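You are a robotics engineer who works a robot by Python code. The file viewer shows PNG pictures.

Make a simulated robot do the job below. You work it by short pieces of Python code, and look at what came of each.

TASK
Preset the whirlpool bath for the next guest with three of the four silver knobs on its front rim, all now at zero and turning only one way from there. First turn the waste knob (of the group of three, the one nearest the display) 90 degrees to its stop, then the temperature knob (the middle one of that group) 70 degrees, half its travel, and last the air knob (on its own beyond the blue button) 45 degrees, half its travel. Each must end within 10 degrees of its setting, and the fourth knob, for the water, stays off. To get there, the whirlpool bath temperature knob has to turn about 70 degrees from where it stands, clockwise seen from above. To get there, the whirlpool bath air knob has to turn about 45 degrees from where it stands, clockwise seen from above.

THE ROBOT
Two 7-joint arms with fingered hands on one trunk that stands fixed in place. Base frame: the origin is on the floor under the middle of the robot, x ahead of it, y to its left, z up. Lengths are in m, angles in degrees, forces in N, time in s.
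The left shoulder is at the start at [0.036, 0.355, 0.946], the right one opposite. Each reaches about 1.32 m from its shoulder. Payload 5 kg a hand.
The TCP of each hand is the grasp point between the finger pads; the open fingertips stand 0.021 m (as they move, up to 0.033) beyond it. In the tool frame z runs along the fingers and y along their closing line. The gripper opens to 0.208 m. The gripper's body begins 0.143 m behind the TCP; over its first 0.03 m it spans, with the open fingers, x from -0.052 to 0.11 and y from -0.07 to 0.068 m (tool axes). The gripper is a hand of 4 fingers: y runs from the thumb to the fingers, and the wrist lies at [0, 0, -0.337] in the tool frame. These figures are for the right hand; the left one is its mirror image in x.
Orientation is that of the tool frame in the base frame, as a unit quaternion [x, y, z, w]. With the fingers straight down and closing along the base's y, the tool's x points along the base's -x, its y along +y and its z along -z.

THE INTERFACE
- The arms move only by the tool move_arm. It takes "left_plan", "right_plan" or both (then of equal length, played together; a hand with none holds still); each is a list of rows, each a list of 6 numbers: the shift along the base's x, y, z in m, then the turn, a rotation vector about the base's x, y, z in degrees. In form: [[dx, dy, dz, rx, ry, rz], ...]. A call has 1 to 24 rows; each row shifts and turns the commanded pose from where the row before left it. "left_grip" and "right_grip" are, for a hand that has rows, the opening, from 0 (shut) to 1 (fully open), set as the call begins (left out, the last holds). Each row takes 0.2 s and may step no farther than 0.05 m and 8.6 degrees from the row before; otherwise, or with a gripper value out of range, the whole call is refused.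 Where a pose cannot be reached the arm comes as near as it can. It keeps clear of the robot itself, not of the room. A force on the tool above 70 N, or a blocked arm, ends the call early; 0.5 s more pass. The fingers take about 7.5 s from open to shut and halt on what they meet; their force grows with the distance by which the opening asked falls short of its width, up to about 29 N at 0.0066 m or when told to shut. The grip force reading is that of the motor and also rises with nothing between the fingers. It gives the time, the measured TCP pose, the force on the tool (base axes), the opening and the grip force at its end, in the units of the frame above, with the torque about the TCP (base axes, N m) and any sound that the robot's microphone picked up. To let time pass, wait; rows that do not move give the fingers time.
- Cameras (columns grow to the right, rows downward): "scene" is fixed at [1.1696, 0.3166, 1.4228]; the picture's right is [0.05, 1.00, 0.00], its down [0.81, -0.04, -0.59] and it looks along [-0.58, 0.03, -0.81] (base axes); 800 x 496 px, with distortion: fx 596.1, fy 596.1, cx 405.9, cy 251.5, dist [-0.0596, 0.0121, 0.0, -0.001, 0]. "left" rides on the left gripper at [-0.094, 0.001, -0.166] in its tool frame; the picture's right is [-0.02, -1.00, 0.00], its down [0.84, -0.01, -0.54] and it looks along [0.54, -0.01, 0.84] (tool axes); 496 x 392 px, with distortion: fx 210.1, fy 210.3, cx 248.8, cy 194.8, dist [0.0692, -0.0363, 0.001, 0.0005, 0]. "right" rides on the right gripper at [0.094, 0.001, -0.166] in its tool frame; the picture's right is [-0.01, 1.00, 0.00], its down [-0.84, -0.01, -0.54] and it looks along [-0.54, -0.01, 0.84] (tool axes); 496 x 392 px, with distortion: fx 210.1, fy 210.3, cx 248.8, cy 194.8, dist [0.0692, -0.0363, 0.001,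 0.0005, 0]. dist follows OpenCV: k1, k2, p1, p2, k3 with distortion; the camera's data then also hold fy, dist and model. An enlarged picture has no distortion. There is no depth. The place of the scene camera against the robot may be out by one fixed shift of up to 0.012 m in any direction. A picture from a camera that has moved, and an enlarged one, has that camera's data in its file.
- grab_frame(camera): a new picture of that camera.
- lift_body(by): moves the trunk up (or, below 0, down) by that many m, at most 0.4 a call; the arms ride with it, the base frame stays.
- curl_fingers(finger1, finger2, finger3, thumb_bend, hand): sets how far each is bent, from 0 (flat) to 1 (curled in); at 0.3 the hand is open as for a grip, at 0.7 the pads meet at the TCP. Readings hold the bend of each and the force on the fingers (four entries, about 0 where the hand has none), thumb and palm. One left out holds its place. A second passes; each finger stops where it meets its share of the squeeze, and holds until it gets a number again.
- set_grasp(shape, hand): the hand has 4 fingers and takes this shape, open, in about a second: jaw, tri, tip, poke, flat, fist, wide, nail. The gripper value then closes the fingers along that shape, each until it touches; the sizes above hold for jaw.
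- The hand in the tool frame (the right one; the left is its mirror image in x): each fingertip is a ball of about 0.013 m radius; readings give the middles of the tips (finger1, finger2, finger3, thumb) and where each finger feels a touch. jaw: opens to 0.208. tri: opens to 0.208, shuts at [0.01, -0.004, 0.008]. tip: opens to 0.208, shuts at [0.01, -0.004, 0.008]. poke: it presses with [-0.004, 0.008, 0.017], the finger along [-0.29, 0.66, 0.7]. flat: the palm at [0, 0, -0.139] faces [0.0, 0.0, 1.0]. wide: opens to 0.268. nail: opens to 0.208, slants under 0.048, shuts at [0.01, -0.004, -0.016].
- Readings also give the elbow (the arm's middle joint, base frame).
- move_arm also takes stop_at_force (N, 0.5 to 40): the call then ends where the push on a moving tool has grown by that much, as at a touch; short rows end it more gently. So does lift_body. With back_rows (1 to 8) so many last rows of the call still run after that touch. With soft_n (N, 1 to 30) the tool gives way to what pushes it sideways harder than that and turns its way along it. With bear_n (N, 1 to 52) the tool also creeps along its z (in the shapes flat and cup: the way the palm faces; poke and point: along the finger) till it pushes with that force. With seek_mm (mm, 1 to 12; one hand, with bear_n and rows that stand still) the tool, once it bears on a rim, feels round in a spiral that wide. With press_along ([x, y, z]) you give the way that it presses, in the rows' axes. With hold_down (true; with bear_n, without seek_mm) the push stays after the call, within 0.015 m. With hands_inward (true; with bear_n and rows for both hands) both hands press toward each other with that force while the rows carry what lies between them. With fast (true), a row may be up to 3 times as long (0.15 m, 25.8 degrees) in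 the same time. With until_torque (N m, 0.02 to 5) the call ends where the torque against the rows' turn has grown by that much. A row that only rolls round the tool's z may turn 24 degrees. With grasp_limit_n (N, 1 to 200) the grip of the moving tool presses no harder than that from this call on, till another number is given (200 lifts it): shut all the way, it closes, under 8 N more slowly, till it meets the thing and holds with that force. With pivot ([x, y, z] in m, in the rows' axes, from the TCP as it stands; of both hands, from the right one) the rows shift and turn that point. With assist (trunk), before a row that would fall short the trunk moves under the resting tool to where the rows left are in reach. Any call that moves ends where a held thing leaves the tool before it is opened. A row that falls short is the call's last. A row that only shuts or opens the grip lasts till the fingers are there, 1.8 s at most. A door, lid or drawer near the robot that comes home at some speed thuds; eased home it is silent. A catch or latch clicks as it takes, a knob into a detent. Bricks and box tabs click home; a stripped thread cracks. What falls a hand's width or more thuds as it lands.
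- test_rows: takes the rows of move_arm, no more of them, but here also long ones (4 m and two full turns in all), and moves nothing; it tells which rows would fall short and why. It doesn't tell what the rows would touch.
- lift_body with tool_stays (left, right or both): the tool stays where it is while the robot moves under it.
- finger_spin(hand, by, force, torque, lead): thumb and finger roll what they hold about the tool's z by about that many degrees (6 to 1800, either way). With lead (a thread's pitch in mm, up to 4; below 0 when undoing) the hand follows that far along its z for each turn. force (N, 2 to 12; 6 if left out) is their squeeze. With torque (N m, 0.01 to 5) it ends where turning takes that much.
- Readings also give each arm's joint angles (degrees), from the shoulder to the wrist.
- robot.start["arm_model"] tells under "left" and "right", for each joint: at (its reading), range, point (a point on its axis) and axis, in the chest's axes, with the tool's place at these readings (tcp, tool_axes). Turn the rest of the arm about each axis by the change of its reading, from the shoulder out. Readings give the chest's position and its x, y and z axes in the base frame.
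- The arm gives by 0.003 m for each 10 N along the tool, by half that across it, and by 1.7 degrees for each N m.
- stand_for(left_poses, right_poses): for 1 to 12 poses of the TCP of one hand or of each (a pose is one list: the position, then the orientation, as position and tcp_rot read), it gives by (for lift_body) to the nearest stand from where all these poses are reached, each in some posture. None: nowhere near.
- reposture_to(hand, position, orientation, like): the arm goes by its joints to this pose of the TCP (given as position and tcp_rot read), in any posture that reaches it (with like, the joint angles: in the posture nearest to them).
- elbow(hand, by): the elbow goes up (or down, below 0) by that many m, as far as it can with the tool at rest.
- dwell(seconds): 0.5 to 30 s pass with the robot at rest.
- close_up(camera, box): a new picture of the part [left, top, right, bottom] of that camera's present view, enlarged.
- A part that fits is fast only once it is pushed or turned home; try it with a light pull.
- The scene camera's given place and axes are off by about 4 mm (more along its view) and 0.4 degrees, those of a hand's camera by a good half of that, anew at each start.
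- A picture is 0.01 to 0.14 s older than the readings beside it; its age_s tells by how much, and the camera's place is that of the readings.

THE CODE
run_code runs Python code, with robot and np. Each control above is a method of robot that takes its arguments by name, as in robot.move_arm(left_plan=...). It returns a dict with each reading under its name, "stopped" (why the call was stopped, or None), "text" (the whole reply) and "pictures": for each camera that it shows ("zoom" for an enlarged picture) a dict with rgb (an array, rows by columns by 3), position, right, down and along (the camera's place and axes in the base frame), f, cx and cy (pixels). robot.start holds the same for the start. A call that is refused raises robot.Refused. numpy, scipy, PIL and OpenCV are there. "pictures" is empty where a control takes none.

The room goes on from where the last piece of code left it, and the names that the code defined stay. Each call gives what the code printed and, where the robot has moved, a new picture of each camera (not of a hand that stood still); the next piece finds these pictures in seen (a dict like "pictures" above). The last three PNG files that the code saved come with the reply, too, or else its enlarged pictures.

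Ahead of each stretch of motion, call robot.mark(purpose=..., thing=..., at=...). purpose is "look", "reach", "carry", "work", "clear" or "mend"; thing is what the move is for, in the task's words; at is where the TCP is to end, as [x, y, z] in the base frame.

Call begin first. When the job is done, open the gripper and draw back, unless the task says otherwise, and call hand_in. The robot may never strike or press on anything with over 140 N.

Request:
begin()

```text
The code runs in /workdir/runs/start0.
time_s: 0.0
left_position: [0.6066, 0.712, 0.9194]
left_tcp_rot: [-0.194, 0.981, 0.0, 0.001]
left_wrist_force: [-0.3, -0.5, -0.4]
left_torque: [-0.01, -0.02, 0.01]
left_width: 0.2079
left_grip_force: 0.1
left_shape: jaw
left_bend: [0.3, 0.3, 0.3, 0.3]
left_finger forces: [0.0, 0.0, 0.1, 0.0, 0.1, 0.0]
left_fingertips: [[-0.029, 0.1172, 0.0075], [0.0285, 0.1171, 0.0078], [0.0293, -0.1176, 0.0082], [-0.0292, -0.1175, 0.0084]]
left_joint angles: [-9.3, 125.2, 16.7, 91.0, -55.8, 90.3, -57.3]
left_elbow: [0.1381, 0.7634, 1.2319]
right_position: [0.6751, 0.0008, 0.8907]
right_tcp_rot: [-0.194, 0.981, 0.0, 0.0]
right_wrist_force: [0.1, 0.5, 0.4]
right_torque: [-0.01, -0.04, -0.03]
right_width: 0.2081
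right_grip_force: 0.2
right_shape: jaw
right_bend: [0.3, 0.3, 0.3, 0.3]
right_finger forces: [0.1, 0.0, 0.0, 0.1, 0.0, 0.0]
right_fingertips: [[0.029, 0.1159, 0.0087], [-0.0285, 0.1159, 0.009], [-0.0295, -0.1154, 0.0092], [0.0297, -0.1169, 0.0084]]
right_joint angles: [101.7, 9.6, -67.8, 83.0, -84.3, 114.2, 143.9]
right_elbow: [0.5374, -0.4037, 1.0336]
trunk travel left (down, up): [-0.325, 0.296]
chest position: [0.0161, -0.0003, 0.9465]
chest axes: [[0.998, 0.0, -0.0627], [0.0, 1.0, 0.0], [0.0627, 0.0, 0.998]]
at 0 s; pictures: scene, right, left
```

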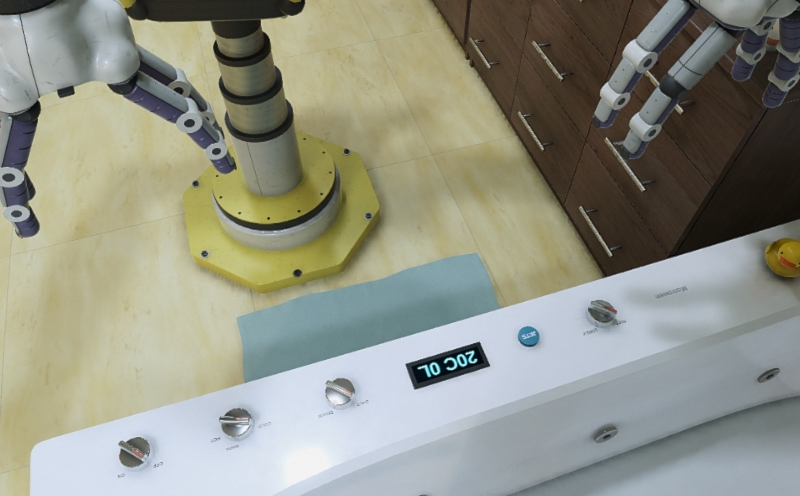

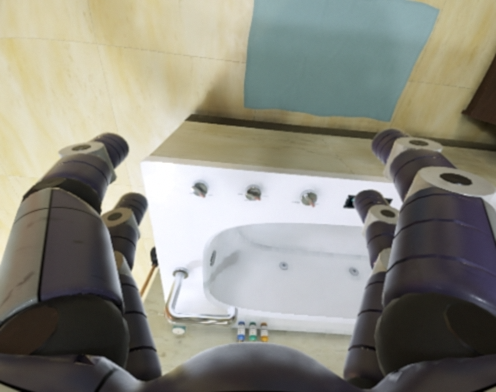

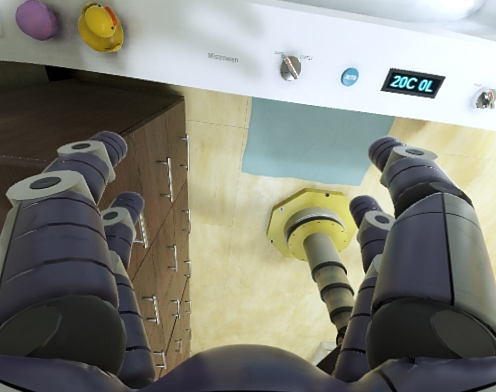

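```python
import json
print(robot.start.keys())
for k,v in robot.start['pictures'].items():
    print(k,{a:(b if a!='rgb' else b.shape) for a,b in v.items()})
print(json.dumps(robot.start['arm_model'],default=str))
from PIL import Image
Z={}
for n,b in dict(water=[94,420,184,490],temp=[192,390,282,460],waste=[295,360,385,430],air=[557,280,647,350]).items():
    r=robot.close_up(camera='scene',box=b)
    Z[n]=r['pictures']['zoom']
    print(n,{a:(b if a!='rgb' else b.shape) for a,b in Z[n].items()})
for n in ['temp','waste','air']:
    Image.fromarray(Z[n]['rgb']).save(n+'.png')
```

```text
dict_keys(['stopped', 'text', 'time_s', 'left_position', 'left_tcp_rot', 'left_wrist_force', 'left_torque', 'left_width', 'left_grip_force', 'left_shape', 'left_bend', 'left_finger forces', 'left_fingertips', 'left_joint angles', 'left_elbow', 'right_position', 'right_tcp_rot', 'right_wrist_force', 'right_torque', 'right_width', 'right_grip_force', 'right_shape', 'right_bend', 'right_finger forces', 'right_fingertips', 'right_joint angles', 'right_elbow', 'trunk travel left (down, up)', 'chest position', 'chest axes', 'pictures', 'arm_model'])
scene {'position': array([1.1696, 0.3166, 1.4228]), 'right': array([0.0501, 0.9987, 0.    ]), 'down': array([ 0.8098, -0.0406, -0.5853]), 'along': array([-0.5846,  0.0293, -0.8108]), 'f': 596.1, 'cx': 405.9, 'cy': 251.5, 'fy': 596.1, 'dist': array([-0.0596,  0.0121,  0.    , -0.001 ,  0.    ]), 'model': 'radial', 'age_s': 0.085, 'rgb': (496, 800, 3)}
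right {'position': array([ 0.5879, -0.0355,  1.0583]), 'right': array([-3.657e-01,  9.307e-01, -5.000e-04]), 'down': array([0.785 , 0.3087, 0.5371]), 'along': array([ 0.5001,  0.1961, -0.8435]), 'f': 210.1, 'cx': 248.8, 'cy': 194.8, 'fy': 210.3, 'dist': array([ 0.0692, -0.0363,  0.001 ,  0.0005,  0.    ]), 'model': 'radial', 'age_s': 0.016, 'rgb': (392, 496, 3)}
left {'position': array([0.6918, 0.7486, 1.0852]), 'right': array([ 3.935e-01, -9.193e-01,  2.000e-04]), 'down': array([-0.7745, -0.3314,  0.5387]), 'along': array([-0.4953, -0.2121, -0.8424]), 'f': 210.1, 'cx': 248.8, 'cy': 194.8, 'fy': 210.3, 'dist': array([ 0.0692, -0.0363,  0.001 ,  0.0005,  0.    ]), 'model': 'radial', 'age_s': 0.045, 'rgb': (392, 496, 3)}
{"left": {"at": [-9.3, 125.19, 16.72, 90.97, -55.82, 90.33, -57.33], "range": [[-66.0, 170.0], [-23.0, 147.0], [-147.0, 147.0], [2.0, 144.0], [-164.0, 164.0], [-115.0, 115.0], [-172.0, 172.0]], "point": [[0.02, 0.2686, 0.0], [0.02, 0.3553, 0.0], [0.0343, 0.4803, 0.0869], [0.1041, 0.7656, 0.2927], [0.2559, 0.7688, 0.3241], [0.5698, 0.7114, 0.3457], [0.5733, 0.7114, 0.2908]], "axis": [[0.0, -1.0, 0.0], [0.9868, 0.0, -0.1617], [-0.0932, -0.8172, -0.5688], [0.1574, 0.552, -0.8189], [-0.9814, 0.1796, -0.0675], [0.1792, 0.9837, 0.0115], [-0.0629, -0.0002, 0.998]], "slides": [false, false, false, false, false, false, false], "tcp": [0.591, 0.7115, 0.0092], "tool_axes": [[-0.9232, -0.3799, -0.0583], [-0.3791, 0.925, -0.0237], [0.0629, 0.0002, -0.998]]}, "right": {"at": [101.73, 9.59, -67.76, 82.97, -84.34, 114.24, 143.9], "range": [[-66.0, 170.0], [-23.0, 147.0], [-147.0, 147.0], [2.0, 144.0], [-164.0, 164.0], [-115.0, 115.0], [-172.0, 172.0]], "point": [[0.02, -0.2686, 0.0], [0.02, -0.3553, 0.0], [0.1676, -0.3808, 0.0306], [0.5148, -0.4062, 0.1171], [0.5789, -0.2833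, 0.1864], [0.6402, 0.0, 0.3218], [0.6437, 0.0, 0.2669]], "axis": [[0.0, -1.0, 0.0], [0.2033, 0.0, -0.9791], [0.9654, -0.1665, 0.2005], [-0.2499, -0.3732, 0.8935], [0.1916, 0.8854, 0.4234], [-0.9691, 0.2389, -0.0609], [0.0627, 0.0, -0.998]], "slides": [false, false, false, false, false, false, false], "tcp": [0.6613, 0.0, -0.0147], "tool_axes": [[-0.9235, -0.3792, -0.058], [-0.3784, 0.9253, -0.0238], [0.0627, 0.0, -0.998]]}}
water {'position': array([1.1696, 0.3166, 1.4228]), 'right': array([0.0501, 0.9987, 0.    ]), 'down': array([ 0.8098, -0.0406, -0.5853]), 'along': array([-0.5846,  0.0293, -0.8108]), 'f': 4034.2, 'cx': 2239.4, 'cy': -1154.1, 'age_s': 0.085, 'rgb': (499, 800, 3)}
temp {'position': array([1.1696, 0.3166, 1.4228]), 'right': array([0.0501, 0.9987, 0.    ]), 'down': array([ 0.8098, -0.0406, -0.5853]), 'along': array([-0.5846,  0.0293, -0.8108]), 'f': 4123.7, 'cx': 1580.3, 'cy': -963.5, 'age_s': 0.085, 'rgb': (499, 800, 3)}
waste {'position': array([1.1696, 0.3166, 1.4228]), 'right': array([0.0501, 0.9987, 0.    ]), 'down': array([ 0.8098, -0.0406, -0.5853]), 'along': array([-0.5846,  0.0293, -0.8108]), 'f': 4187.2, 'cx': 865.1, 'cy': -763.7, 'age_s': 0.085, 'rgb': (499, 800, 3)}
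air {'position': array([1.1696, 0.3166, 1.4228]), 'right': array([0.0501, 0.9987, 0.    ]), 'down': array([ 0.8098, -0.0406, -0.5853]), 'along': array([-0.5846,  0.0293, -0.8108]), 'f': 4187.2, 'cx': -990.7, 'cy': -201.2, 'age_s': 0.085, 'rgb': (499, 800, 3)}
at 0 s; pictures: temp.png, waste.png, air.png
```

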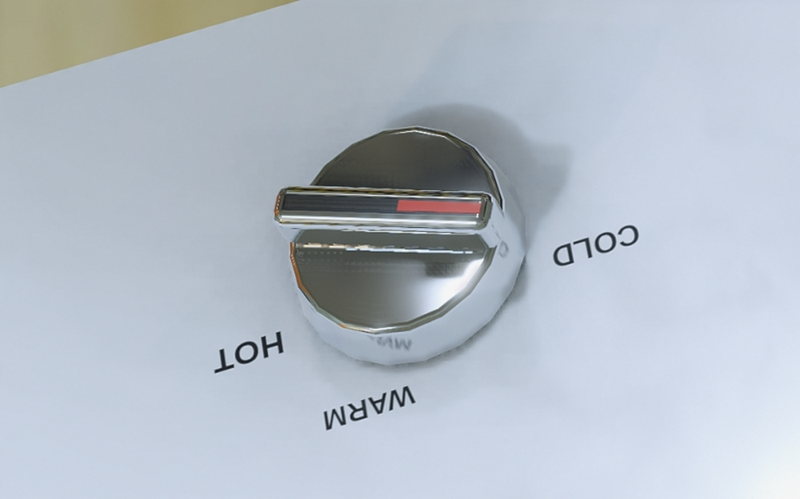

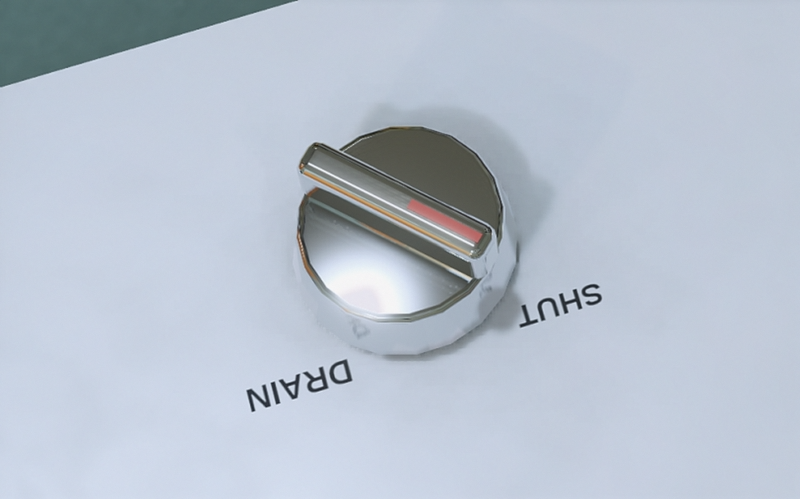

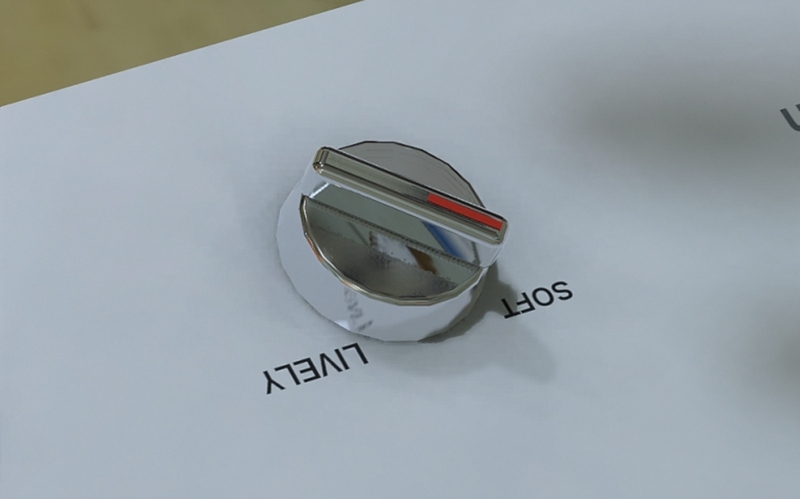

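```python
for n,c,b in [('r_waste','right',[280,175,340,222]),('r_temp','right',[224,170,284,217]),('l_air','left',[260,44,320,91]),('l_waste','left',[446,79,496,119]),('r_water','right',[170,166,230,213])]:
    r=robot.close_up(camera=c,box=b)
    Z[n]=r['pictures']['zoom']
    print(n,{a:(b if a!='rgb' else b.shape) for a,b in Z[n].items()})
for n in ['r_waste','r_temp','l_air']:
    Image.fromarray(Z[n]['rgb']).save(n+'.png')
```

```text
r_waste {'position': array([ 0.5879, -0.0355,  1.0583]), 'right': array([-3.657e-01,  9.307e-01, -5.000e-04]), 'down': array([0.785 , 0.3087, 0.5371]), 'along': array([ 0.5001,  0.1961, -0.8435]), 'f': 1739.9, 'cx': -253.9, 'cy': 163.2, 'age_s': 0.016, 'rgb': (388, 496, 3)}
r_temp {'position': array([ 0.5879, -0.0355,  1.0583]), 'right': array([-3.657e-01,  9.307e-01, -5.000e-04]), 'down': array([0.785 , 0.3087, 0.5371]), 'along': array([ 0.5001,  0.1961, -0.8435]), 'f': 1739.1, 'cx': 205.3, 'cy': 204.6, 'age_s': 0.016, 'rgb': (388, 496, 3)}
l_air {'position': array([0.6918, 0.7486, 1.0852]), 'right': array([ 3.935e-01, -9.193e-01,  2.000e-04]), 'down': array([-0.7745, -0.3314,  0.5387]), 'along': array([-0.4953, -0.2121, -0.8424]), 'f': 1767.5, 'cx': -91.5, 'cy': 1241.2, 'age_s': 0.045, 'rgb': (388, 496, 3)}
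l_waste {'position': array([0.6918, 0.7486, 1.0852]), 'right': array([ 3.935e-01, -9.193e-01,  2.000e-04]), 'down': array([-0.7745, -0.3314,  0.5387]), 'along': array([-0.4953, -0.2121, -0.8424]), 'f': 1991.6, 'cx': -1808.1, 'cy': 1083.3, 'age_s': 0.045, 'rgb': (388, 496, 3)}
r_water {'position': array([ 0.5879, -0.0355,  1.0583]), 'right': array([-3.657e-01,  9.307e-01, -5.000e-04]), 'down': array([0.785 , 0.3087, 0.5371]), 'along': array([ 0.5001,  0.1961, -0.8435]), 'f': 1736.3, 'cx': 648.1, 'cy': 237.6, 'age_s': 0.016, 'rgb': (388, 496, 3)}
at 0 s; pictures: r_waste.png, r_temp.png, l_air.png
```

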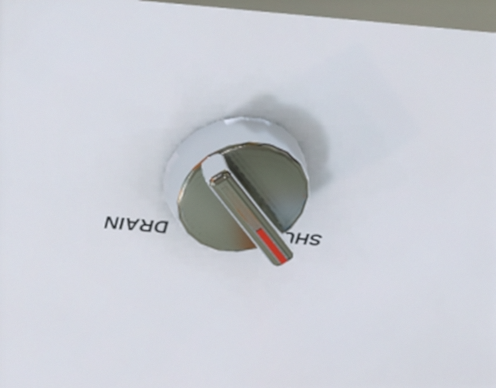

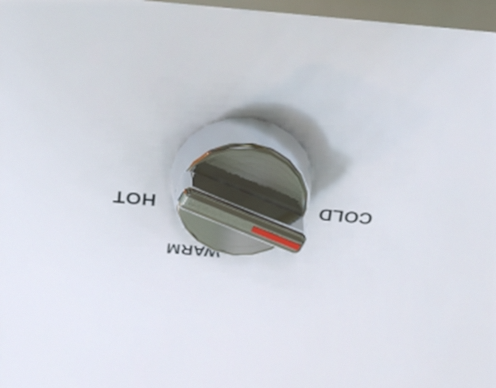

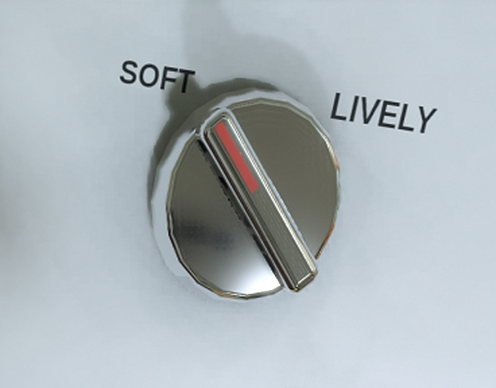

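```python
from scipy.spatial.transform import Rotation as R
np.set_printoptions(precision=4,suppress=True)
def ray(p,u,v):
    d=p['along']+p['right']*(u-p['cx'])/p['f']+p['down']*(v-p['cy'])/p['f']
    return np.array(p['position']),d/np.linalg.norm(d)
def tri(*obs):
    A=np.zeros((3,3));b=np.zeros(3);rs=[ray(*o) for o in obs]
    for o,d in rs:
        M=np.eye(3)-np.outer(d,d);A+=M;b+=M@o
    x=np.linalg.solve(A,b)
    return x,[round(float(np.linalg.norm(np.cross(x-o,d))),4) for o,d in rs]
def onz(p,u,v,z):
    o,d=ray(p,u,v);return o+d*(z-o[2])/d[2]
def proj(p,x):
    d=np.array(x)-p['position'];z=d@p['along']
    return np.array([p['cx']+p['f']*(d@p['right'])/z,p['cy']+p['f']*(d@p['down'])/z])
P={
'waste red out':[('waste',480,238),('r_waste',283,260)],
'waste red in':[('waste',411,206),('r_waste',259,229)],
'waste tail':[('waste',310,156),('r_waste',218,176)],
'waste DRAIN N':[('waste',257,399),('r_waste',110,222)],
'waste DRAIN D':[('waste',343,371),('r_waste',161,227)],
'waste SHUT S':[('waste',593,294),('r_waste',315,241)],
'temp red out':[('temp',481,208),('r_temp',300,247)],
'temp red in':[('temp',398,206),('r_temp',253,230)],
'temp tail':[('temp',280,204),('r_temp',182,200)],
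'temp COLD C':[('temp',629,236),('r_temp',365,218)],
'temp HOT O':[('temp',248,351),('r_temp',134,198)],
'air red out':[('air',501,226),('l_air',218,125)],
'air red in':[('air',429,198),('l_air',253,190)],
'air tail':[('air',319,159),('l_air',305,285)],
'air SOFT S':[('air',563,291),('l_air',128,72)],
'air LIVELY Y':[('air',271,381),('l_air',428,120)],
}
for k,o in P.items():
    print(k,*tri(*[(Z[n],u,v) for n,u,v in o]))
for n in ['l_waste','water','r_water']:
    Image.fromarray(Z[n]['rgb']).save(n+'.png')
```

```text
waste red out [0.8294 0.2508 0.5986] [0.004, 0.004]
waste red in [0.8216 0.2368 0.5989] [0.0036, 0.0036]
waste tail [0.809  0.2152 0.5978] [0.0039, 0.0039]
waste DRAIN N [0.851  0.2031 0.573 ] [0.0031, 0.0031]
waste DRAIN D [0.8462 0.2206 0.573 ] [0.0036, 0.0036]
waste SHUT S [0.8323 0.2728 0.5726] [0.004, 0.004]
temp red out [0.8614 0.106  0.6017] [0.002, 0.002]
temp red in [0.8604 0.0894 0.6026] [0.0019, 0.0019]
temp tail [0.8585 0.065  0.6019] [0.002, 0.002]
temp COLD C [0.859  0.1303 0.5744] [0.0025, 0.0025]
temp HOT O [0.8793 0.0552 0.576 ] [0.0015, 0.0015]
air red out [0.715  0.6789 0.6008] [0.0036, 0.0036]
air red in [0.7067 0.6648 0.5999] [0.0038, 0.0038]
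air tail [0.6942 0.6431 0.5977] [0.0038, 0.0038]
air SOFT S [0.7176 0.7004 0.5739] [0.0034, 0.0034]
air LIVELY Y [0.7374 0.6282 0.5734] [0.0038, 0.0038]
at 0 s; pictures: l_waste.png, water.png, r_water.png
```

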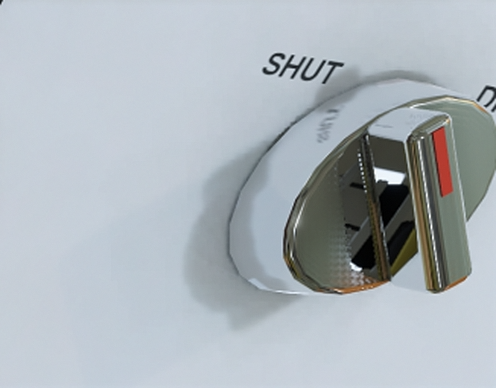

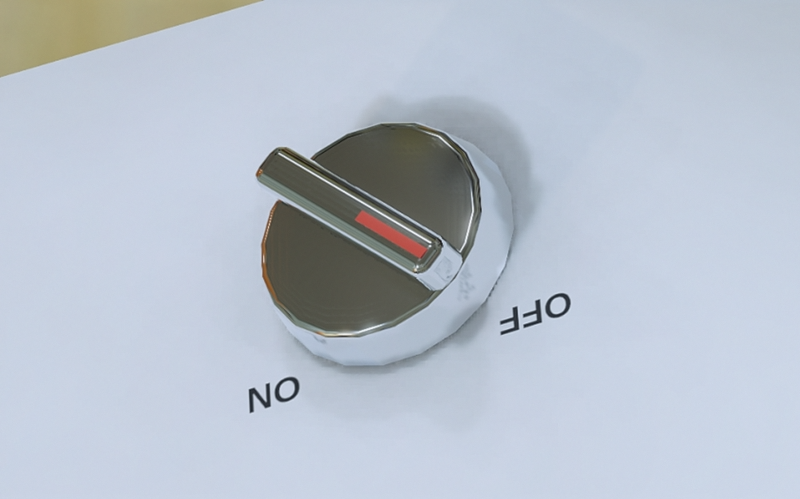

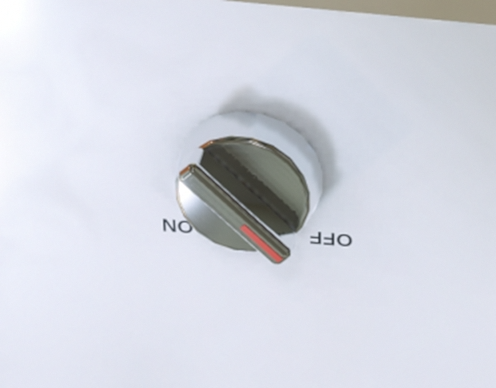

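```python
for n,c,b in [('s_disp','scene',[395,320,550,400]),('l_disp','left',[335,55,455,110]),('r_disp','right',[330,178,390,225])]:
    r=robot.close_up(camera=c,box=b)
    Z[n]=r['pictures']['zoom']
    Image.fromarray(Z[n]['rgb']).save(n+'.png')
```

```text
at 0 s; pictures: s_disp.png, l_disp.png, r_disp.png
```

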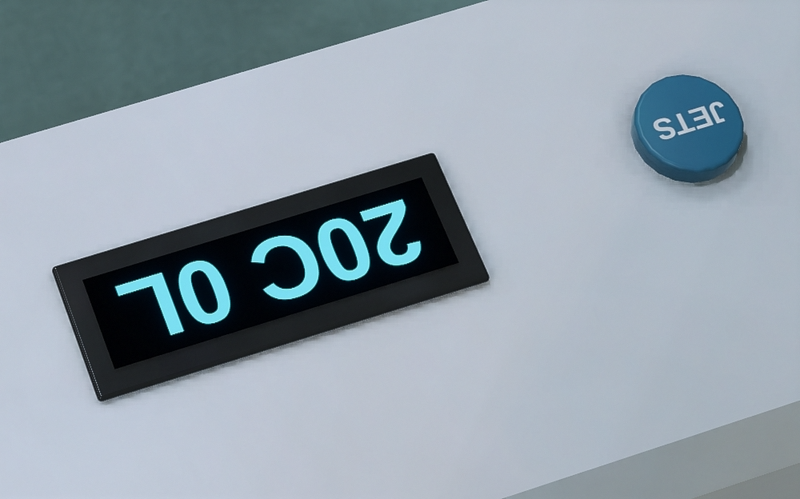

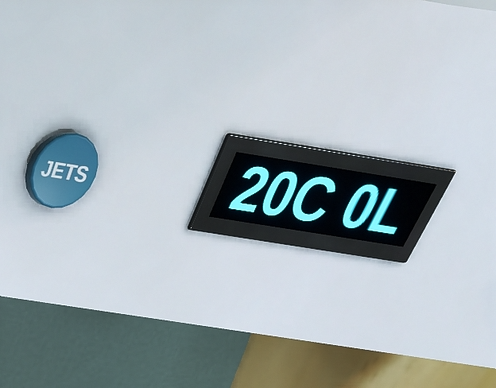

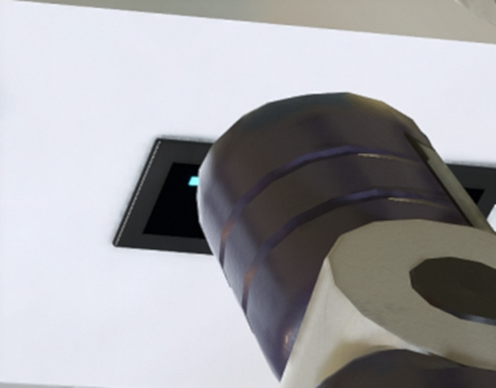

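```python
from scipy.optimize import least_squares
P['waste red out'].append(('l_waste',438,130)); P['waste red in'].append(('l_waste',447,193)); P['waste SHUT S'].append(('l_waste',274,64))
P['disp a']=[('s_disp',84,279),('l_disp',403,247),('r_disp',173,162)]
P['disp b']=[('s_disp',114,368),('l_disp',436,184),('r_disp',142,233)]
P['disp c']=[('s_disp',422,177),('l_disp',209,217)]
P['disp d']=[('s_disp',458,262),('l_disp',236,153)]
P['water red out']=[('water',423,255),('r_water',280,258)]
P['water red in']=[('water',359,214),('r_water',246,227)]
P['water O']=[('water',558,305),('r_water',345,240)]
P['water N']=[('water',260,398),('r_water',169,225)]
def camof(n): return 'left' if n.startswith('l_') else 'right' if n.startswith('r_') else 'scene'
def corr(p,x):
    q=dict(p);Rr=R.from_rotvec(x[3:]);q['position']=p['position']+x[:3]
    for k in('right','down','along'):q[k]=Rr.apply(p[k])
    return q
keys=list(P);ci={'scene':0,'left':1,'right':2}
X0=np.concatenate([np.zeros(18)]+[tri(*[(Z[n],u,v) for n,u,v in P[k]])[0] for k in keys])
def res(X):
    r=[X[0:3]/0.008,X[3:6]/np.radians(.3),X[6:9]/.002,X[9:12]/np.radians(.2),X[12:15]/.002,X[15:18]/np.radians(.2)]
    for i,k in enumerate(keys):
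        for n,u,v in P[k]:
            c=ci[camof(n)]
            r.append((proj(corr(Z[n],X[6*c:6*c+6]),X[18+3*i:21+3*i])-[u,v])/1.5)
    # labels coplanar & horizontal
    zs=np.array([X[20+3*i] for i,k in enumerate(keys) if k.split()[-1].isupper()])
    r.append((zs-zs.mean())/0.0004)
    zs=np.array([X[20+3*i] for i,k in enumerate(keys) if 'red' in k])
    r.append((zs-zs.mean())/0.0004)
    return np.concatenate(r)
s=least_squares(res,X0);X=s.x
print(s.cost,X[:18].reshape(3,6))
W={k:X[18+3*i:21+3*i] for i,k in enumerate(keys)}
for k in W:print(k,W[k])
for n in ['waste','temp','air']:
    d=W[n+' red out']-W[n+' tail'];print(n,(W[n+' red out']+W[n+' tail'])/2,np.degrees(np.arctan2(d[1],d[0])),np.linalg.norm(d))
XS=X[:6].copy()
```

```text
10.97040607981797 [[ 0.0081 -0.0016 -0.0097  0.0056 -0.0028  0.0039]
 [ 0.0004 -0.0001 -0.0005 -0.0001 -0.0008  0.0009]
 [-0.0009  0.0002  0.0011  0.0007  0.0003 -0.0009]]
waste red out [0.8374 0.2556 0.5874]
waste red in [0.8294 0.2412 0.5873]
waste tail [0.8167 0.2196 0.5851]
waste DRAIN N [0.8594 0.2074 0.5603]
waste DRAIN D [0.8543 0.2251 0.5604]
waste SHUT S [0.8397 0.2778 0.5604]
temp red out [0.8707 0.1091 0.5875]
temp red in [0.8697 0.0921 0.5877]
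temp tail [0.8679 0.0675 0.5868]
temp COLD C [0.868  0.1338 0.5603]
temp HOT O [0.8889 0.0574 0.5604]
air red out [0.719  0.6796 0.5875]
air red in [0.7108 0.6652 0.5873]
air tail [0.6981 0.6432 0.5849]
air SOFT S [0.7216 0.7016 0.5603]
air LIVELY Y [0.7421 0.6283 0.5606]
disp a [0.7866 0.3465 0.5636]
disp b [0.8153 0.3542 0.5634]
disp c [0.7572 0.4521 0.5636]
disp d [0.7856 0.4598 0.563 ]
water red out [ 0.9182 -0.0338  0.5872]
water red in [ 0.9098 -0.0479  0.5877]
water O [ 0.9214 -0.0152  0.5604]
water N [ 0.9374 -0.0721  0.5603]
waste [0.827  0.2376 0.5862] 60.12130735189088 0.041496613039117926
temp [0.8693 0.0883 0.5872] 86.12019827156432 0.041650449330175976
air [0.7086 0.6614 0.5862] 60.100825953399685 0.04202537826344651
at 0 s; pictures: none, as the robot has not moved
```

```python
pt=corr(Z['temp'],XS)
a=onz(pt,275,205,0.585);b=onz(pt,492,211,0.585);print('bar len',np.linalg.norm(a-b),(a+b)/2)
a=onz(pt,383,189,0.585);b=onz(pt,383,225,0.585);print('bar wid',np.linalg.norm(a-b))
for z in (0.572,0.574,0.576):
    a=onz(pt,291,250,z);b=onz(pt,504,212,z);c=onz(pt,415,127,z);d=onz(pt,378,333,z);print(z,np.linalg.norm(a-b),(a+b)/2,(c+d)/2)
S=robot.start
def heading(q): 
    x=R.from_quat(q).apply([1,0,0]);return np.degrees(np.arctan2(-x[1],-x[0]))
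def quat(h): return (R.from_euler('z',h,degrees=True)*R.from_quat([0,1,0,0])).as_quat()
print(heading(S['left_tcp_rot']),quat(22.4))
pl=np.array(S['left_position']);pr=np.array(S['right_position'])
Kw=np.array([0.827,0.2376,0.59]);Kt=np.array([0.8693,0.0883,0.59]);Ka=np.array([0.7086,0.6614,0.59])
up=np.array([0,0,.07])
print(robot.test_rows(left_plan=[[*(Kw+up-pl),0,0,38],[0,0,-.07,0,0,0],[0,0,0,0,0,-95],[0,0,.07,0,0,0],[*(Ka-Kw),0,0,95],[0,0,-.07,0,0,0],[0,0,0,0,0,-50]])['text'])
print(robot.test_rows(right_plan=[[*(Kt+up-pr),0,0,64],[0,0,-.07,0,0,0],[0,0,0,0,0,-78],[0,0,.07,0,0,0]])['text'])
r=robot.close_up(camera='scene',box=[160,100,260,185]);Image.fromarray(r['pictures']['zoom']['rgb']).save('a.png')
r=robot.close_up(camera='scene',box=[575,80,685,170]);Image.fromarray(r['pictures']['zoom']['rgb']).save('b.png')
```

```text
bar len 0.044634665137675715 [0.8688 0.0884 0.585 ]
bar wid 0.007652983123355644
0.572 0.04355036678372026 [0.869  0.0884 0.572 ] [0.8685 0.0881 0.572 ]
0.574 0.04344681181776635 [0.8697 0.089  0.574 ] [0.8692 0.0887 0.574 ]
0.576 0.043343256851812506 [0.8705 0.0895 0.576 ] [0.8699 0.0892 0.576 ]
22.372680403583296 [-0.1942  0.981   0.      0.    ]
left hand would fall short: row 1, 2, 3, 4, 5 (row 1: joint 1, 2 at its end (1 is at the shoulder); short by 0.06 m and 4.0 degrees; another posture of the arm reaches the last pose; with assist the robot looks for a place from which the rows are in reach)
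left fingertips at the last pose, as now bent (base frame): [[0.716, 0.781, 0.582], [0.659, 0.771, 0.582], [0.701, 0.541, 0.582], [0.758, 0.551, 0.582]]
every row is in reach
right fingertips at the last pose, as now bent (base frame): [[0.824, 0.198, 0.651], [0.881, 0.206, 0.651], [0.915, -0.023, 0.651], [0.857, -0.033, 0.652]]
at 0 s; pictures: scene, a.png, b.png
```

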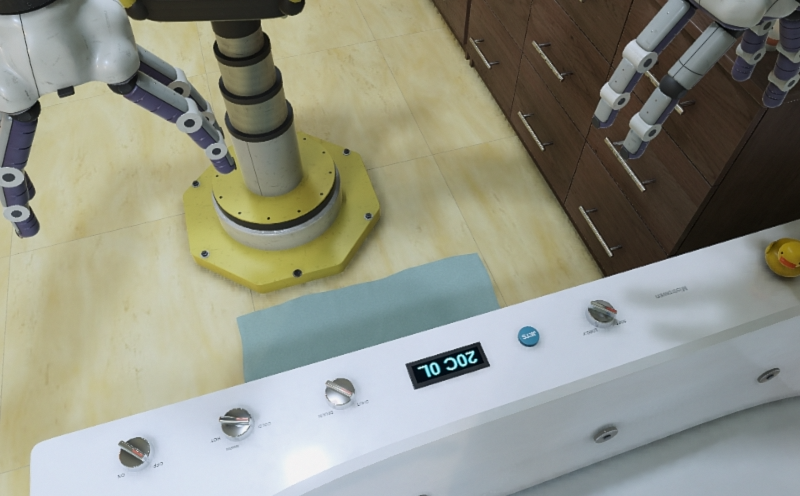

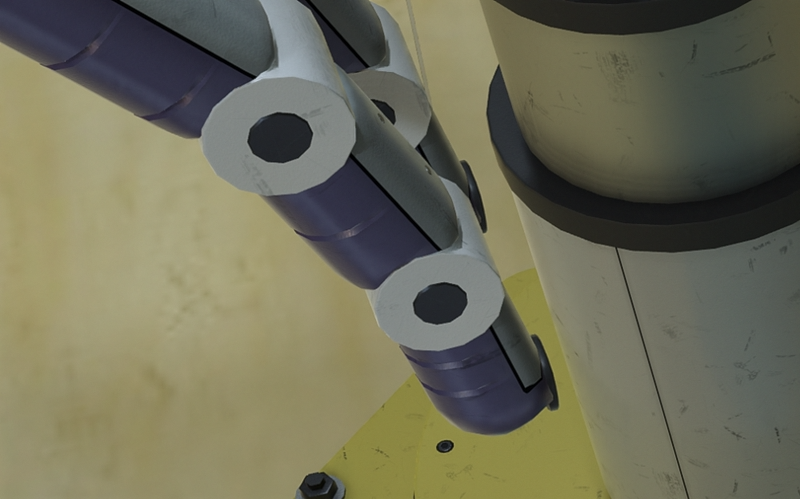

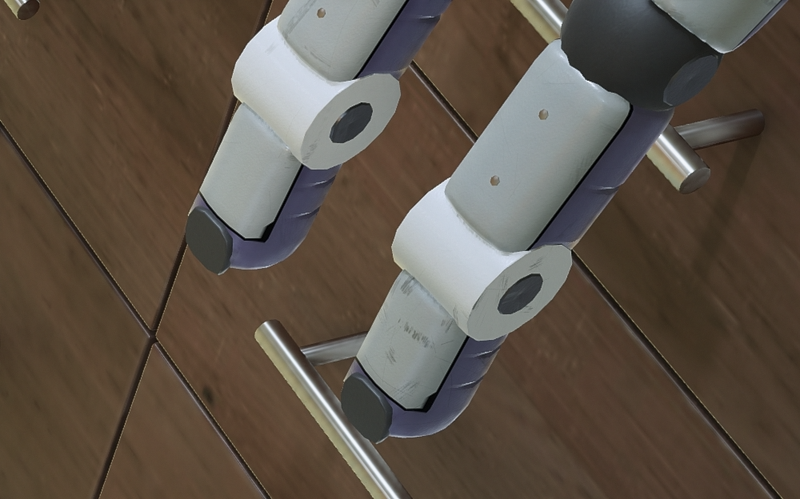

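```python
print('R waste',robot.test_rows(right_plan=[[*(Kw+up-pr),0,0,38],[0,0,-.07,0,0,0],[0,0,0,0,0,-97],[0,0,.05,0,0,0],[*(Kt-Kw),0,0,123],[0,0,-.05,0,0,0],[0,0,0,0,0,-75]])['text'])
print('R waste flipped',robot.test_rows(right_plan=[[*(Kw+up-pr),0,0,218],[0,0,-.07,0,0,0],[0,0,0,0,0,-97],[0,0,.05,0,0,0],[*(Kt-Kw),0,0,-57],[0,0,-.05,0,0,0],[0,0,0,0,0,-75]])['text'])
print('L air',robot.test_rows(left_plan=[[*(Ka+up-pl),0,0,38],[0,0,-.07,0,0,0],[0,0,0,0,0,-50],[0,0,.07,0,0,0]])['text'])
print(robot.stand_for(right_poses=[[*Kw,*quat(60)],[*Kw,*quat(-35)],[*Kt,*quat(86)],[*Kt,*quat(10)]])['text'])
print(robot.stand_for(left_poses=[[*Kw,*quat(60)],[*Kw,*quat(-35)],[*Ka,*quat(60)],[*Ka,*quat(10)]])['text'])
AM=S['arm_model'];Cp=np.array(S['chest position']);CA=np.array(S['chest axes']).T
def fk(h,q):
    m=AM[h];Rr=np.eye(3);t=np.zeros(3);pts=[]
    for i in range(7):
        p=np.array(m['point'][i]);a=np.array(m['axis'][i]);pts.append(Rr@p+t)
        Ri=R.from_rotvec(a/np.linalg.norm(a)*np.radians(q[i]-m['at'][i])).as_matrix()
        t=Rr@(p-Ri@p)+t;Rr=Rr@Ri
    return Cp+CA@(Rr@np.array(m['tcp'])+t),CA@Rr@np.array(m['tool_axes']).T,[Cp+CA@p for p in pts]
def ik(h,pos,hd,q0,w=1e-4):
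    Rt=R.from_quat(quat(hd));rg=np.array(AM[h]['range'])
    def f(q):
        p,Rm,_=fk(h,q);return np.r_[p-pos,0.3*(R.from_matrix(Rm)*Rt.inv()).as_rotvec(),w*np.radians(q-q0)*10]
    s=least_squares(f,np.clip(q0,rg[:,0]+1,rg[:,1]-1),bounds=(rg[:,0],rg[:,1]))
    return s.x,np.linalg.norm(s.fun[:6])
print(fk('left',S['left_joint angles'])[0])
for q0 in ([-9,125,17,91,-56,90,-57],[60,20,-40,70,-60,90,0],[90,20,-70,70,-80,100,0],[110,30,-100,70,-80,90,0],[70,20,-40,70,60,-90,0]):
    q,e=ik('left',Kw+up,60,np.array(q0,float));print(q.round(0),e,fk('left',q)[2][3])
for hd in (60,-35):
    q,e=ik('right',Kw,hd,np.array(S['right_joint angles']));print(q.round(0),e,fk('right',q)[2][3])
for hd in (86,10):
    q,e=ik('right',Kt,hd,np.array(S['right_joint angles']));print(q.round(0),e,fk('right',q)[2][3])
```

```text
R waste right hand would fall short: row 1, 2, 3, 4, 5 (row 1: the arm would meet the robot's body; short by 0.071 m and 8.0 degrees; another posture of the arm reaches the last pose; with assist the robot looks for a place from which the rows are in reach)
right fingertips at the last pose, as now bent (base frame): [[0.818, 0.196, 0.581], [0.875, 0.207, 0.581], [0.92, -0.021, 0.581], [0.864, -0.033, 0.582]]
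R waste flipped right hand would fall short: row 1, 2, 3, 4, 5 (row 1: the arm would meet the robot's body; short by 0.069 m and 42.0 degrees; another posture of the arm reaches the last pose; with assist the robot looks for a place from which the rows are in reach)
right fingertips at the last pose, as now bent (base frame): [[0.818, 0.196, 0.581], [0.875, 0.207, 0.581], [0.92, -0.021, 0.581], [0.864, -0.033, 0.582]]
L air every row is in reach
left fingertips at the last pose, as now bent (base frame): [[0.716, 0.781, 0.652], [0.659, 0.771, 0.652], [0.701, 0.541, 0.652], [0.758, 0.551, 0.652]]
by: None
by: -0.1
[0.6065 0.711  0.9184]
[-66. 147.  65.  88. -73.  73.  19.] 0.03705498923659525 [0.4593 0.6042 1.0861]
[  82.   27.  -65.   80. -104.  107.   19.] 3.5244700267273e-06 [0.5007 0.5533 0.8687]
[ 90.  29. -78.  80. -95.  99.  20.] 2.837290705451713e-06 [0.4995 0.569  0.923 ]
[ 105.   29. -102.   80.  -79.   85.   19.] 2.297633764040839e-06 [0.4926 0.5691 1.0277]
[  81.   26.  -63.   80.   74. -109. -162.] 1.2030358888509707e-05 [0.5008 0.5481 0.8567]
[ 92. -23. -90.  28. -91.  87.  81.] 0.013907691569777735 [ 0.4905 -0.1222  0.9345]
[ 93. -23. -93.  26. -87.  86. 172.] 0.021700004249035773 [ 0.4906 -0.1222  0.9385]
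[ 90.  -9. -83.  41. -98.  92.  53.] 1.8746640628564194e-05 [ 0.5337 -0.2431  0.9168]
[  89.   -9.  -82.   41. -100.   93.  129.] 1.0485322780020208e-05 [ 0.5333 -0.2427  0.9126]
at 0 s; pictures: scene
```

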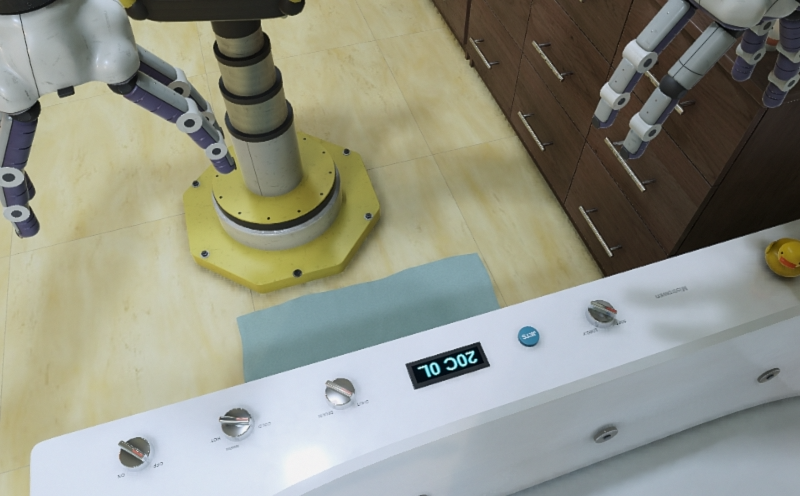

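```python
for p in ([[*Kw,*quat(60)]],[[*Kw,*quat(-35)]],[[*(Kw+up),*quat(60)]],[[*Ka,*quat(60)],[*Ka,*quat(10)]],[[*Kt,*quat(86)],[*Kt,*quat(10)]]):
    print(robot.stand_for(left_poses=p)['text'])
q0=np.array(S['left_joint angles'])
for like in ([105,29,-102,80,-79,85,19],[90,29,-78,80,-95,99,20]):
    q1,e=ik('left',Kw+up,60,np.array(like,float))
    for t in np.linspace(0,1,11):
        p,Rm,pts=fk('left',q0+(q1-q0)*t);print(round(t,1),p,Rm[:,2],pts[3])
sc=S['pictures']['scene']
print(onz(sc,603,275,0),onz(sc,470,60,0))
for h in np.arange(-0.3,0.31,0.1):
    q,e=ik('left',Kw-[0,0,h],60,q0);print(round(h,1),q.round(0),round(e,4))
```

```text
by: -0.1
by: -0.1
by: 0.0
by: 0.0
by: -0.2
0.0 [0.6065 0.711  0.9184] [ 0.0001  0.     -0.9999] [0.1384 0.7653 1.2321]
0.1 [0.5657 0.7935 0.8724] [ 0.0505 -0.1114 -0.9924] [0.0789 0.8134 1.1669]
0.2 [0.5437 0.8286 0.7972] [ 0.0844 -0.2362 -0.968 ] [0.0491 0.8463 1.085 ]
0.3 [0.5498 0.8151 0.7122] [ 0.0938 -0.3599 -0.9282] [0.0529 0.8629 0.9989]
0.4 [0.5825 0.7585 0.6367] [ 0.0724 -0.4647 -0.8824] [0.0894 0.8626 0.9216]
0.5 [0.6315 0.6694 0.5847] [ 0.021  -0.5325 -0.8461] [0.1527 0.8459 0.8646]
0.6 [0.6839 0.5623 0.5608] [-0.0481 -0.5476 -0.8353] [0.2332 0.8137 0.8366]
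0.7 [0.7299 0.4529 0.562 ] [-0.1111 -0.4998 -0.8589] [0.3189 0.7678 0.8417]
0.8 [0.766  0.3558 0.5813] [-0.1387 -0.3867 -0.9117] [0.3976 0.71   0.8792]
0.9 [0.7961 0.2821 0.6136] [-0.1052 -0.2149 -0.9709] [0.4582 0.6429 0.9443]
1.0 [0.827  0.2376 0.66  ] [-0.     -0.     -0.9999] [0.4925 0.5689 1.0286]
0.0 [0.6065 0.711  0.9184] [ 0.0001  0.     -0.9999] [0.1384 0.7653 1.2321]
0.1 [0.5667 0.7935 0.8771] [ 0.0374 -0.084  -0.9957] [0.0846 0.8127 1.1672]
0.2 [0.5416 0.8352 0.8085] [ 0.0573 -0.182  -0.9816] [0.0562 0.8454 1.0873]
0.3 [0.5406 0.8345 0.7279] [ 0.0573 -0.2824 -0.9575] [0.0569 0.8624 1.0022]
0.4 [0.5647 0.7948 0.6518] [ 0.0349 -0.3703 -0.9282] [0.0865 0.863  0.9225]
0.5 [0.6081 0.7232 0.5937] [-0.008  -0.4296 -0.903 ] [0.1412 0.8474 0.858 ]
0.6 [0.6613 0.6295 0.5611] [-0.0625 -0.4459 -0.8928] [0.2142 0.8163 0.8165]
0.7 [0.7145 0.5248 0.5553] [-0.1109 -0.4098 -0.9054] [0.2963 0.771  0.8027]
0.8 [0.761  0.4194 0.5731] [-0.1302 -0.3184 -0.9389] [0.3775 0.7132 0.8181]
0.9 [0.7982 0.3218 0.6093] [-0.0978 -0.1773 -0.9792] [0.448  0.6452 0.8603]
1.0 [0.827  0.2376 0.66  ] [-0.     -0.     -0.9999] [0.4995 0.5692 0.924 ]
[0.2549 0.9273 0.    ] [-0.748   0.6587  0.    ]
-0.3 [-66. 147.  90.  80. -75.  97.  19.] 0.0424
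-0.2 [-66. 147.  79.  83. -74.  88.  19.] 0.0319
-0.1 [-66. 147.  69.  87. -73.  77.  19.] 0.0339
0.0 [-66. 147.  58.  90. -73.  64.  20.] 0.0489
0.1 [-66. 147.  48.  94. -74.  50.  21.] 0.0777
0.2 [-66. 147.  39.  98. -76.  37.  23.] 0.1211
0.3 [-66. 147.  32. 100. -80.  27.  25.] 0.1786
at 0 s; pictures: scene
```

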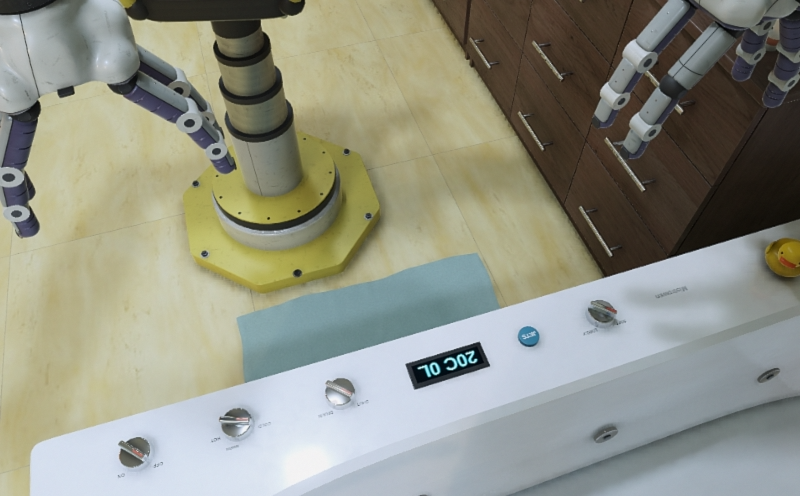

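```python
r=robot.test_rows(left_plan=[[*(Kw+up-pl),0,0,38],[0,0,-.07,0,0,0]]);print({k:v for k,v in r.items() if k!='pictures'})
print(robot.test_rows(left_plan=[[*(Kw+up-pl),0,0,38]])['text'])
print(robot.test_rows(left_plan=[[*(Kw+[0,0,.17]-pl),0,0,38]])['text'])
print(robot.test_rows(left_plan=[[*(Kt-pl),0,0,38]])['text'])
print(robot.test_rows(right_plan=[[*(Kw+up-pr),0,0,38],[0,0,-.07,0,0,0]])['text'])
for p in ([[*Kw,*quat(60)]],[[*Kw,*quat(150)]],[[*Kt,*quat(86)],[*Kt,*quat(10)]],[[1.0,-0.355,0.59,*quat(60)]],[[1.05,-0.355,0.59,*quat(60)]],[[1.1,-0.355,0.5,*quat(60)]],[[1.15,-0.355,0.4,*quat(60)]],[[1.2,-0.355,0.3,*quat(60)]]):
    print(p[0][:3],robot.stand_for(right_poses=p)['text'])
```

```text
{'stopped': None, 'text': 'left hand would fall short: row 1, 2 (row 1: joint 1, 2 at its end (1 is at the shoulder); short by 0.06 m and 4.0 degrees; another posture of the arm reaches the last pose; with assist the robot looks for a place from which the rows are in reach)\nleft fingertips at the last pose, as now bent (base frame): [[0.739, 0.32, 0.582], [0.711, 0.27, 0.582], [0.914, 0.154, 0.582], [0.943, 0.204, 0.582]]', 'left hand would fall short': 'row 1, 2 (row 1: joint 1, 2 at its end (1 is at the shoulder); short by 0.06 m and 4.0 degrees; another posture of the arm reaches the last pose; with assist the robot looks for a place from which the rows are in reach)', 'left fingertips at the last pose, as now bent (base frame)': [[0.739, 0.32, 0.582], [0.711, 0.27, 0.582], [0.914, 0.154, 0.582], [0.943, 0.204, 0.582]]}
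left hand would fall short: row 1 (row 1: joint 1, 2 at its end (1 is at the shoulder); short by 0.06 m and 4.0 degrees; another posture of the arm reaches the last pose; with assist the robot looks for a place from which the rows are in reach)
left fingertips at the last pose, as now bent (base frame): [[0.739, 0.32, 0.652], [0.711, 0.27, 0.652], [0.914, 0.154, 0.652], [0.943, 0.204, 0.652]]
left hand would fall short: row 1 (row 1: joint 1, 2 at its end (1 is at the shoulder); short by 0.051 m and 3.0 degrees; another posture of the arm reaches the last pose; with assist the robot looks for a place from which the rows are in reach)
left fingertips at the last pose, as now bent (base frame): [[0.739, 0.32, 0.752], [0.711, 0.27, 0.752], [0.914, 0.154, 0.752], [0.943, 0.204, 0.752]]
left hand would fall short: row 1 (row 1: joint 1, 2 at its end (1 is at the shoulder); short by 0.225 m and 12.0 degrees; another posture of the arm reaches the last pose; with assist the robot looks for a place from which the rows are in reach)
left fingertips at the last pose, as now bent (base frame): [[0.782, 0.171, 0.582], [0.753, 0.12, 0.582], [0.956, 0.005, 0.582], [0.985, 0.055, 0.582]]
right hand would fall short: row 1, 2 (row 1: the arm would meet the robot's body; short by 0.071 m and 8.0 degrees; no clear posture reaches the last pose from here; it does with the tool turned by [13.0, -7.0, 0.0] degrees about the base axes; with assist the robot looks for a place from which the rows are in reach)
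right fingertips at the last pose, as now bent (base frame): [[0.712, 0.269, 0.581], [0.741, 0.319, 0.581], [0.942, 0.204, 0.581], [0.914, 0.154, 0.582]]
[np.float64(0.827), np.float64(0.2376), np.float64(0.59)] by: None
[np.float64(0.827), np.float64(0.2376), np.float64(0.59)] by: None
[np.float64(0.8693), np.float64(0.0883), np.float64(0.59)] by: -0.2
[1.0, -0.355, 0.59] by: -0.3
[1.05, -0.355, 0.59] by: None
[1.1, -0.355, 0.5] by: None
[1.15, -0.355, 0.4] by: None
[1.2, -0.355, 0.3] by: None
at 0 s; pictures: scene
```

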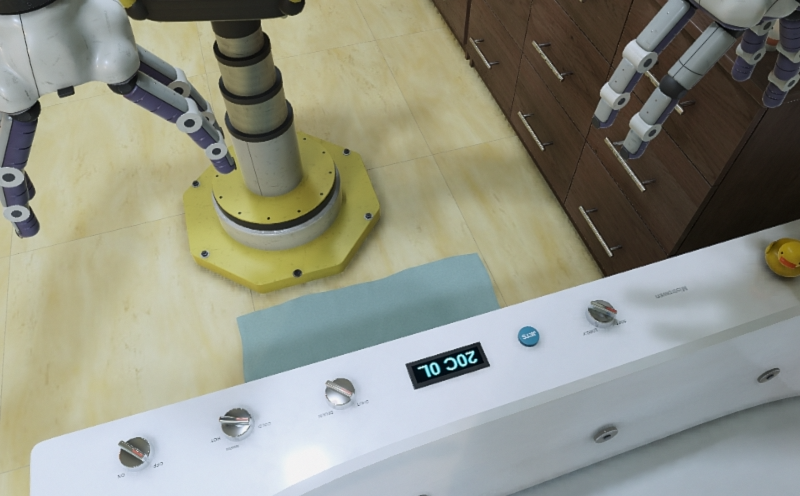

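```python
for n,c,b in [('s_cab','scene',[400,0,800,290]),('l_cab','left',[0,60,260,392])]:
    r=robot.close_up(camera=c,box=b)
    Z[n]=r['pictures']['zoom']
    Image.fromarray((255*(Z[n]['rgb']/255.)**0.6).astype(np.uint8)).save(n+'.png')
```

```text
at 0 s; pictures: s_cab.png, l_cab.png
```

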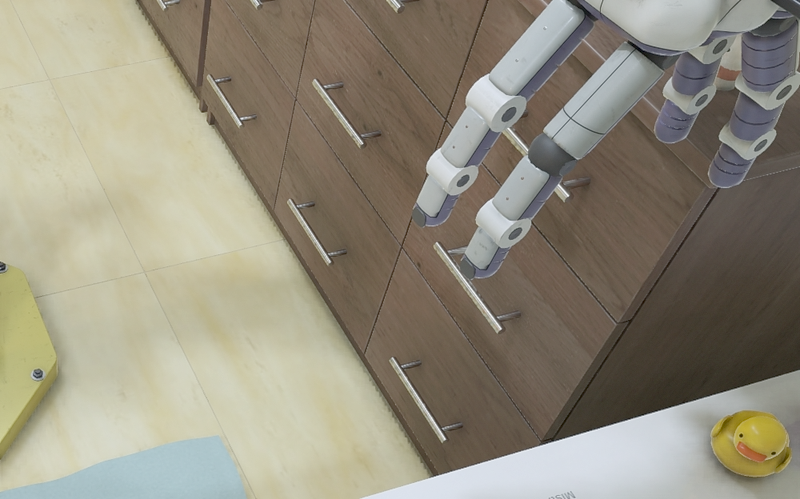

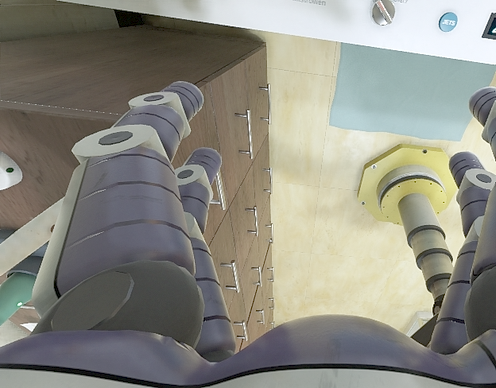

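```python
s_=corr(Z['s_cab'],XS);l_=Z['l_cab']
for a,b in [((444,441),(269,85)),((393,357),(269,125)),((499,332),(249,110)),((437,243),(252,160))]:
    print(tri((s_,*a),(l_,*b)))
for z in (0.6,0.65,0.7,0.75,0.8,0.85):
    print(z,onz(s_,712,187,z),onz(s_,620,323,z*2/3+0.01),onz(s_,543,442,z/3+0.02),onz(l_,0,100,z), onz(s_,728,85,z))
print(onz(l_,266,45,0.03))
```

```text
(array([0.3404, 0.8799, 0.1954]), [0.0001, 0.0001])
(array([0.178 , 0.8371, 0.2004]), [0.0003, 0.0003])
(array([0.3465, 0.8771, 0.4488]), [0.0002, 0.0002])
(array([0.1866, 0.8313, 0.4585]), [0.0024, 0.0024])
0.6 [0.2518 1.1199 0.6   ] [0.3035 1.0692 0.41  ] [0.3654 1.0147 0.22  ] [0.2418 1.3416 0.6   ] [0.048  1.2266 0.6   ]
0.65 [0.3087 1.0704 0.65  ] [0.3326 1.0441 0.4433] [0.3768 1.0049 0.2367] [0.2882 1.2805 0.65  ] [0.1175 1.1706 0.65  ]
0.7 [0.3657 1.0209 0.7   ] [0.3616 1.019  0.4767] [0.3881 0.9951 0.2533] [0.3345 1.2194 0.7   ] [0.1869 1.1145 0.7   ]
0.75 [0.4226 0.9714 0.75  ] [0.3907 0.994  0.51  ] [0.3995 0.9854 0.27  ] [0.3809 1.1583 0.75  ] [0.2564 1.0585 0.75  ]
0.8 [0.4795 0.9219 0.8   ] [0.4197 0.9689 0.5433] [0.4108 0.9756 0.2867] [0.4273 1.0972 0.8   ] [0.3259 1.0024 0.8   ]
0.85 [0.5365 0.8724 0.85  ] [0.4488 0.9438 0.5767] [0.4222 0.9658 0.3033] [0.4737 1.0361 0.85  ] [0.3953 0.9463 0.85  ]
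[0.4328 0.9571 0.03  ]
at 0 s; pictures: none, as the robot has not moved
```

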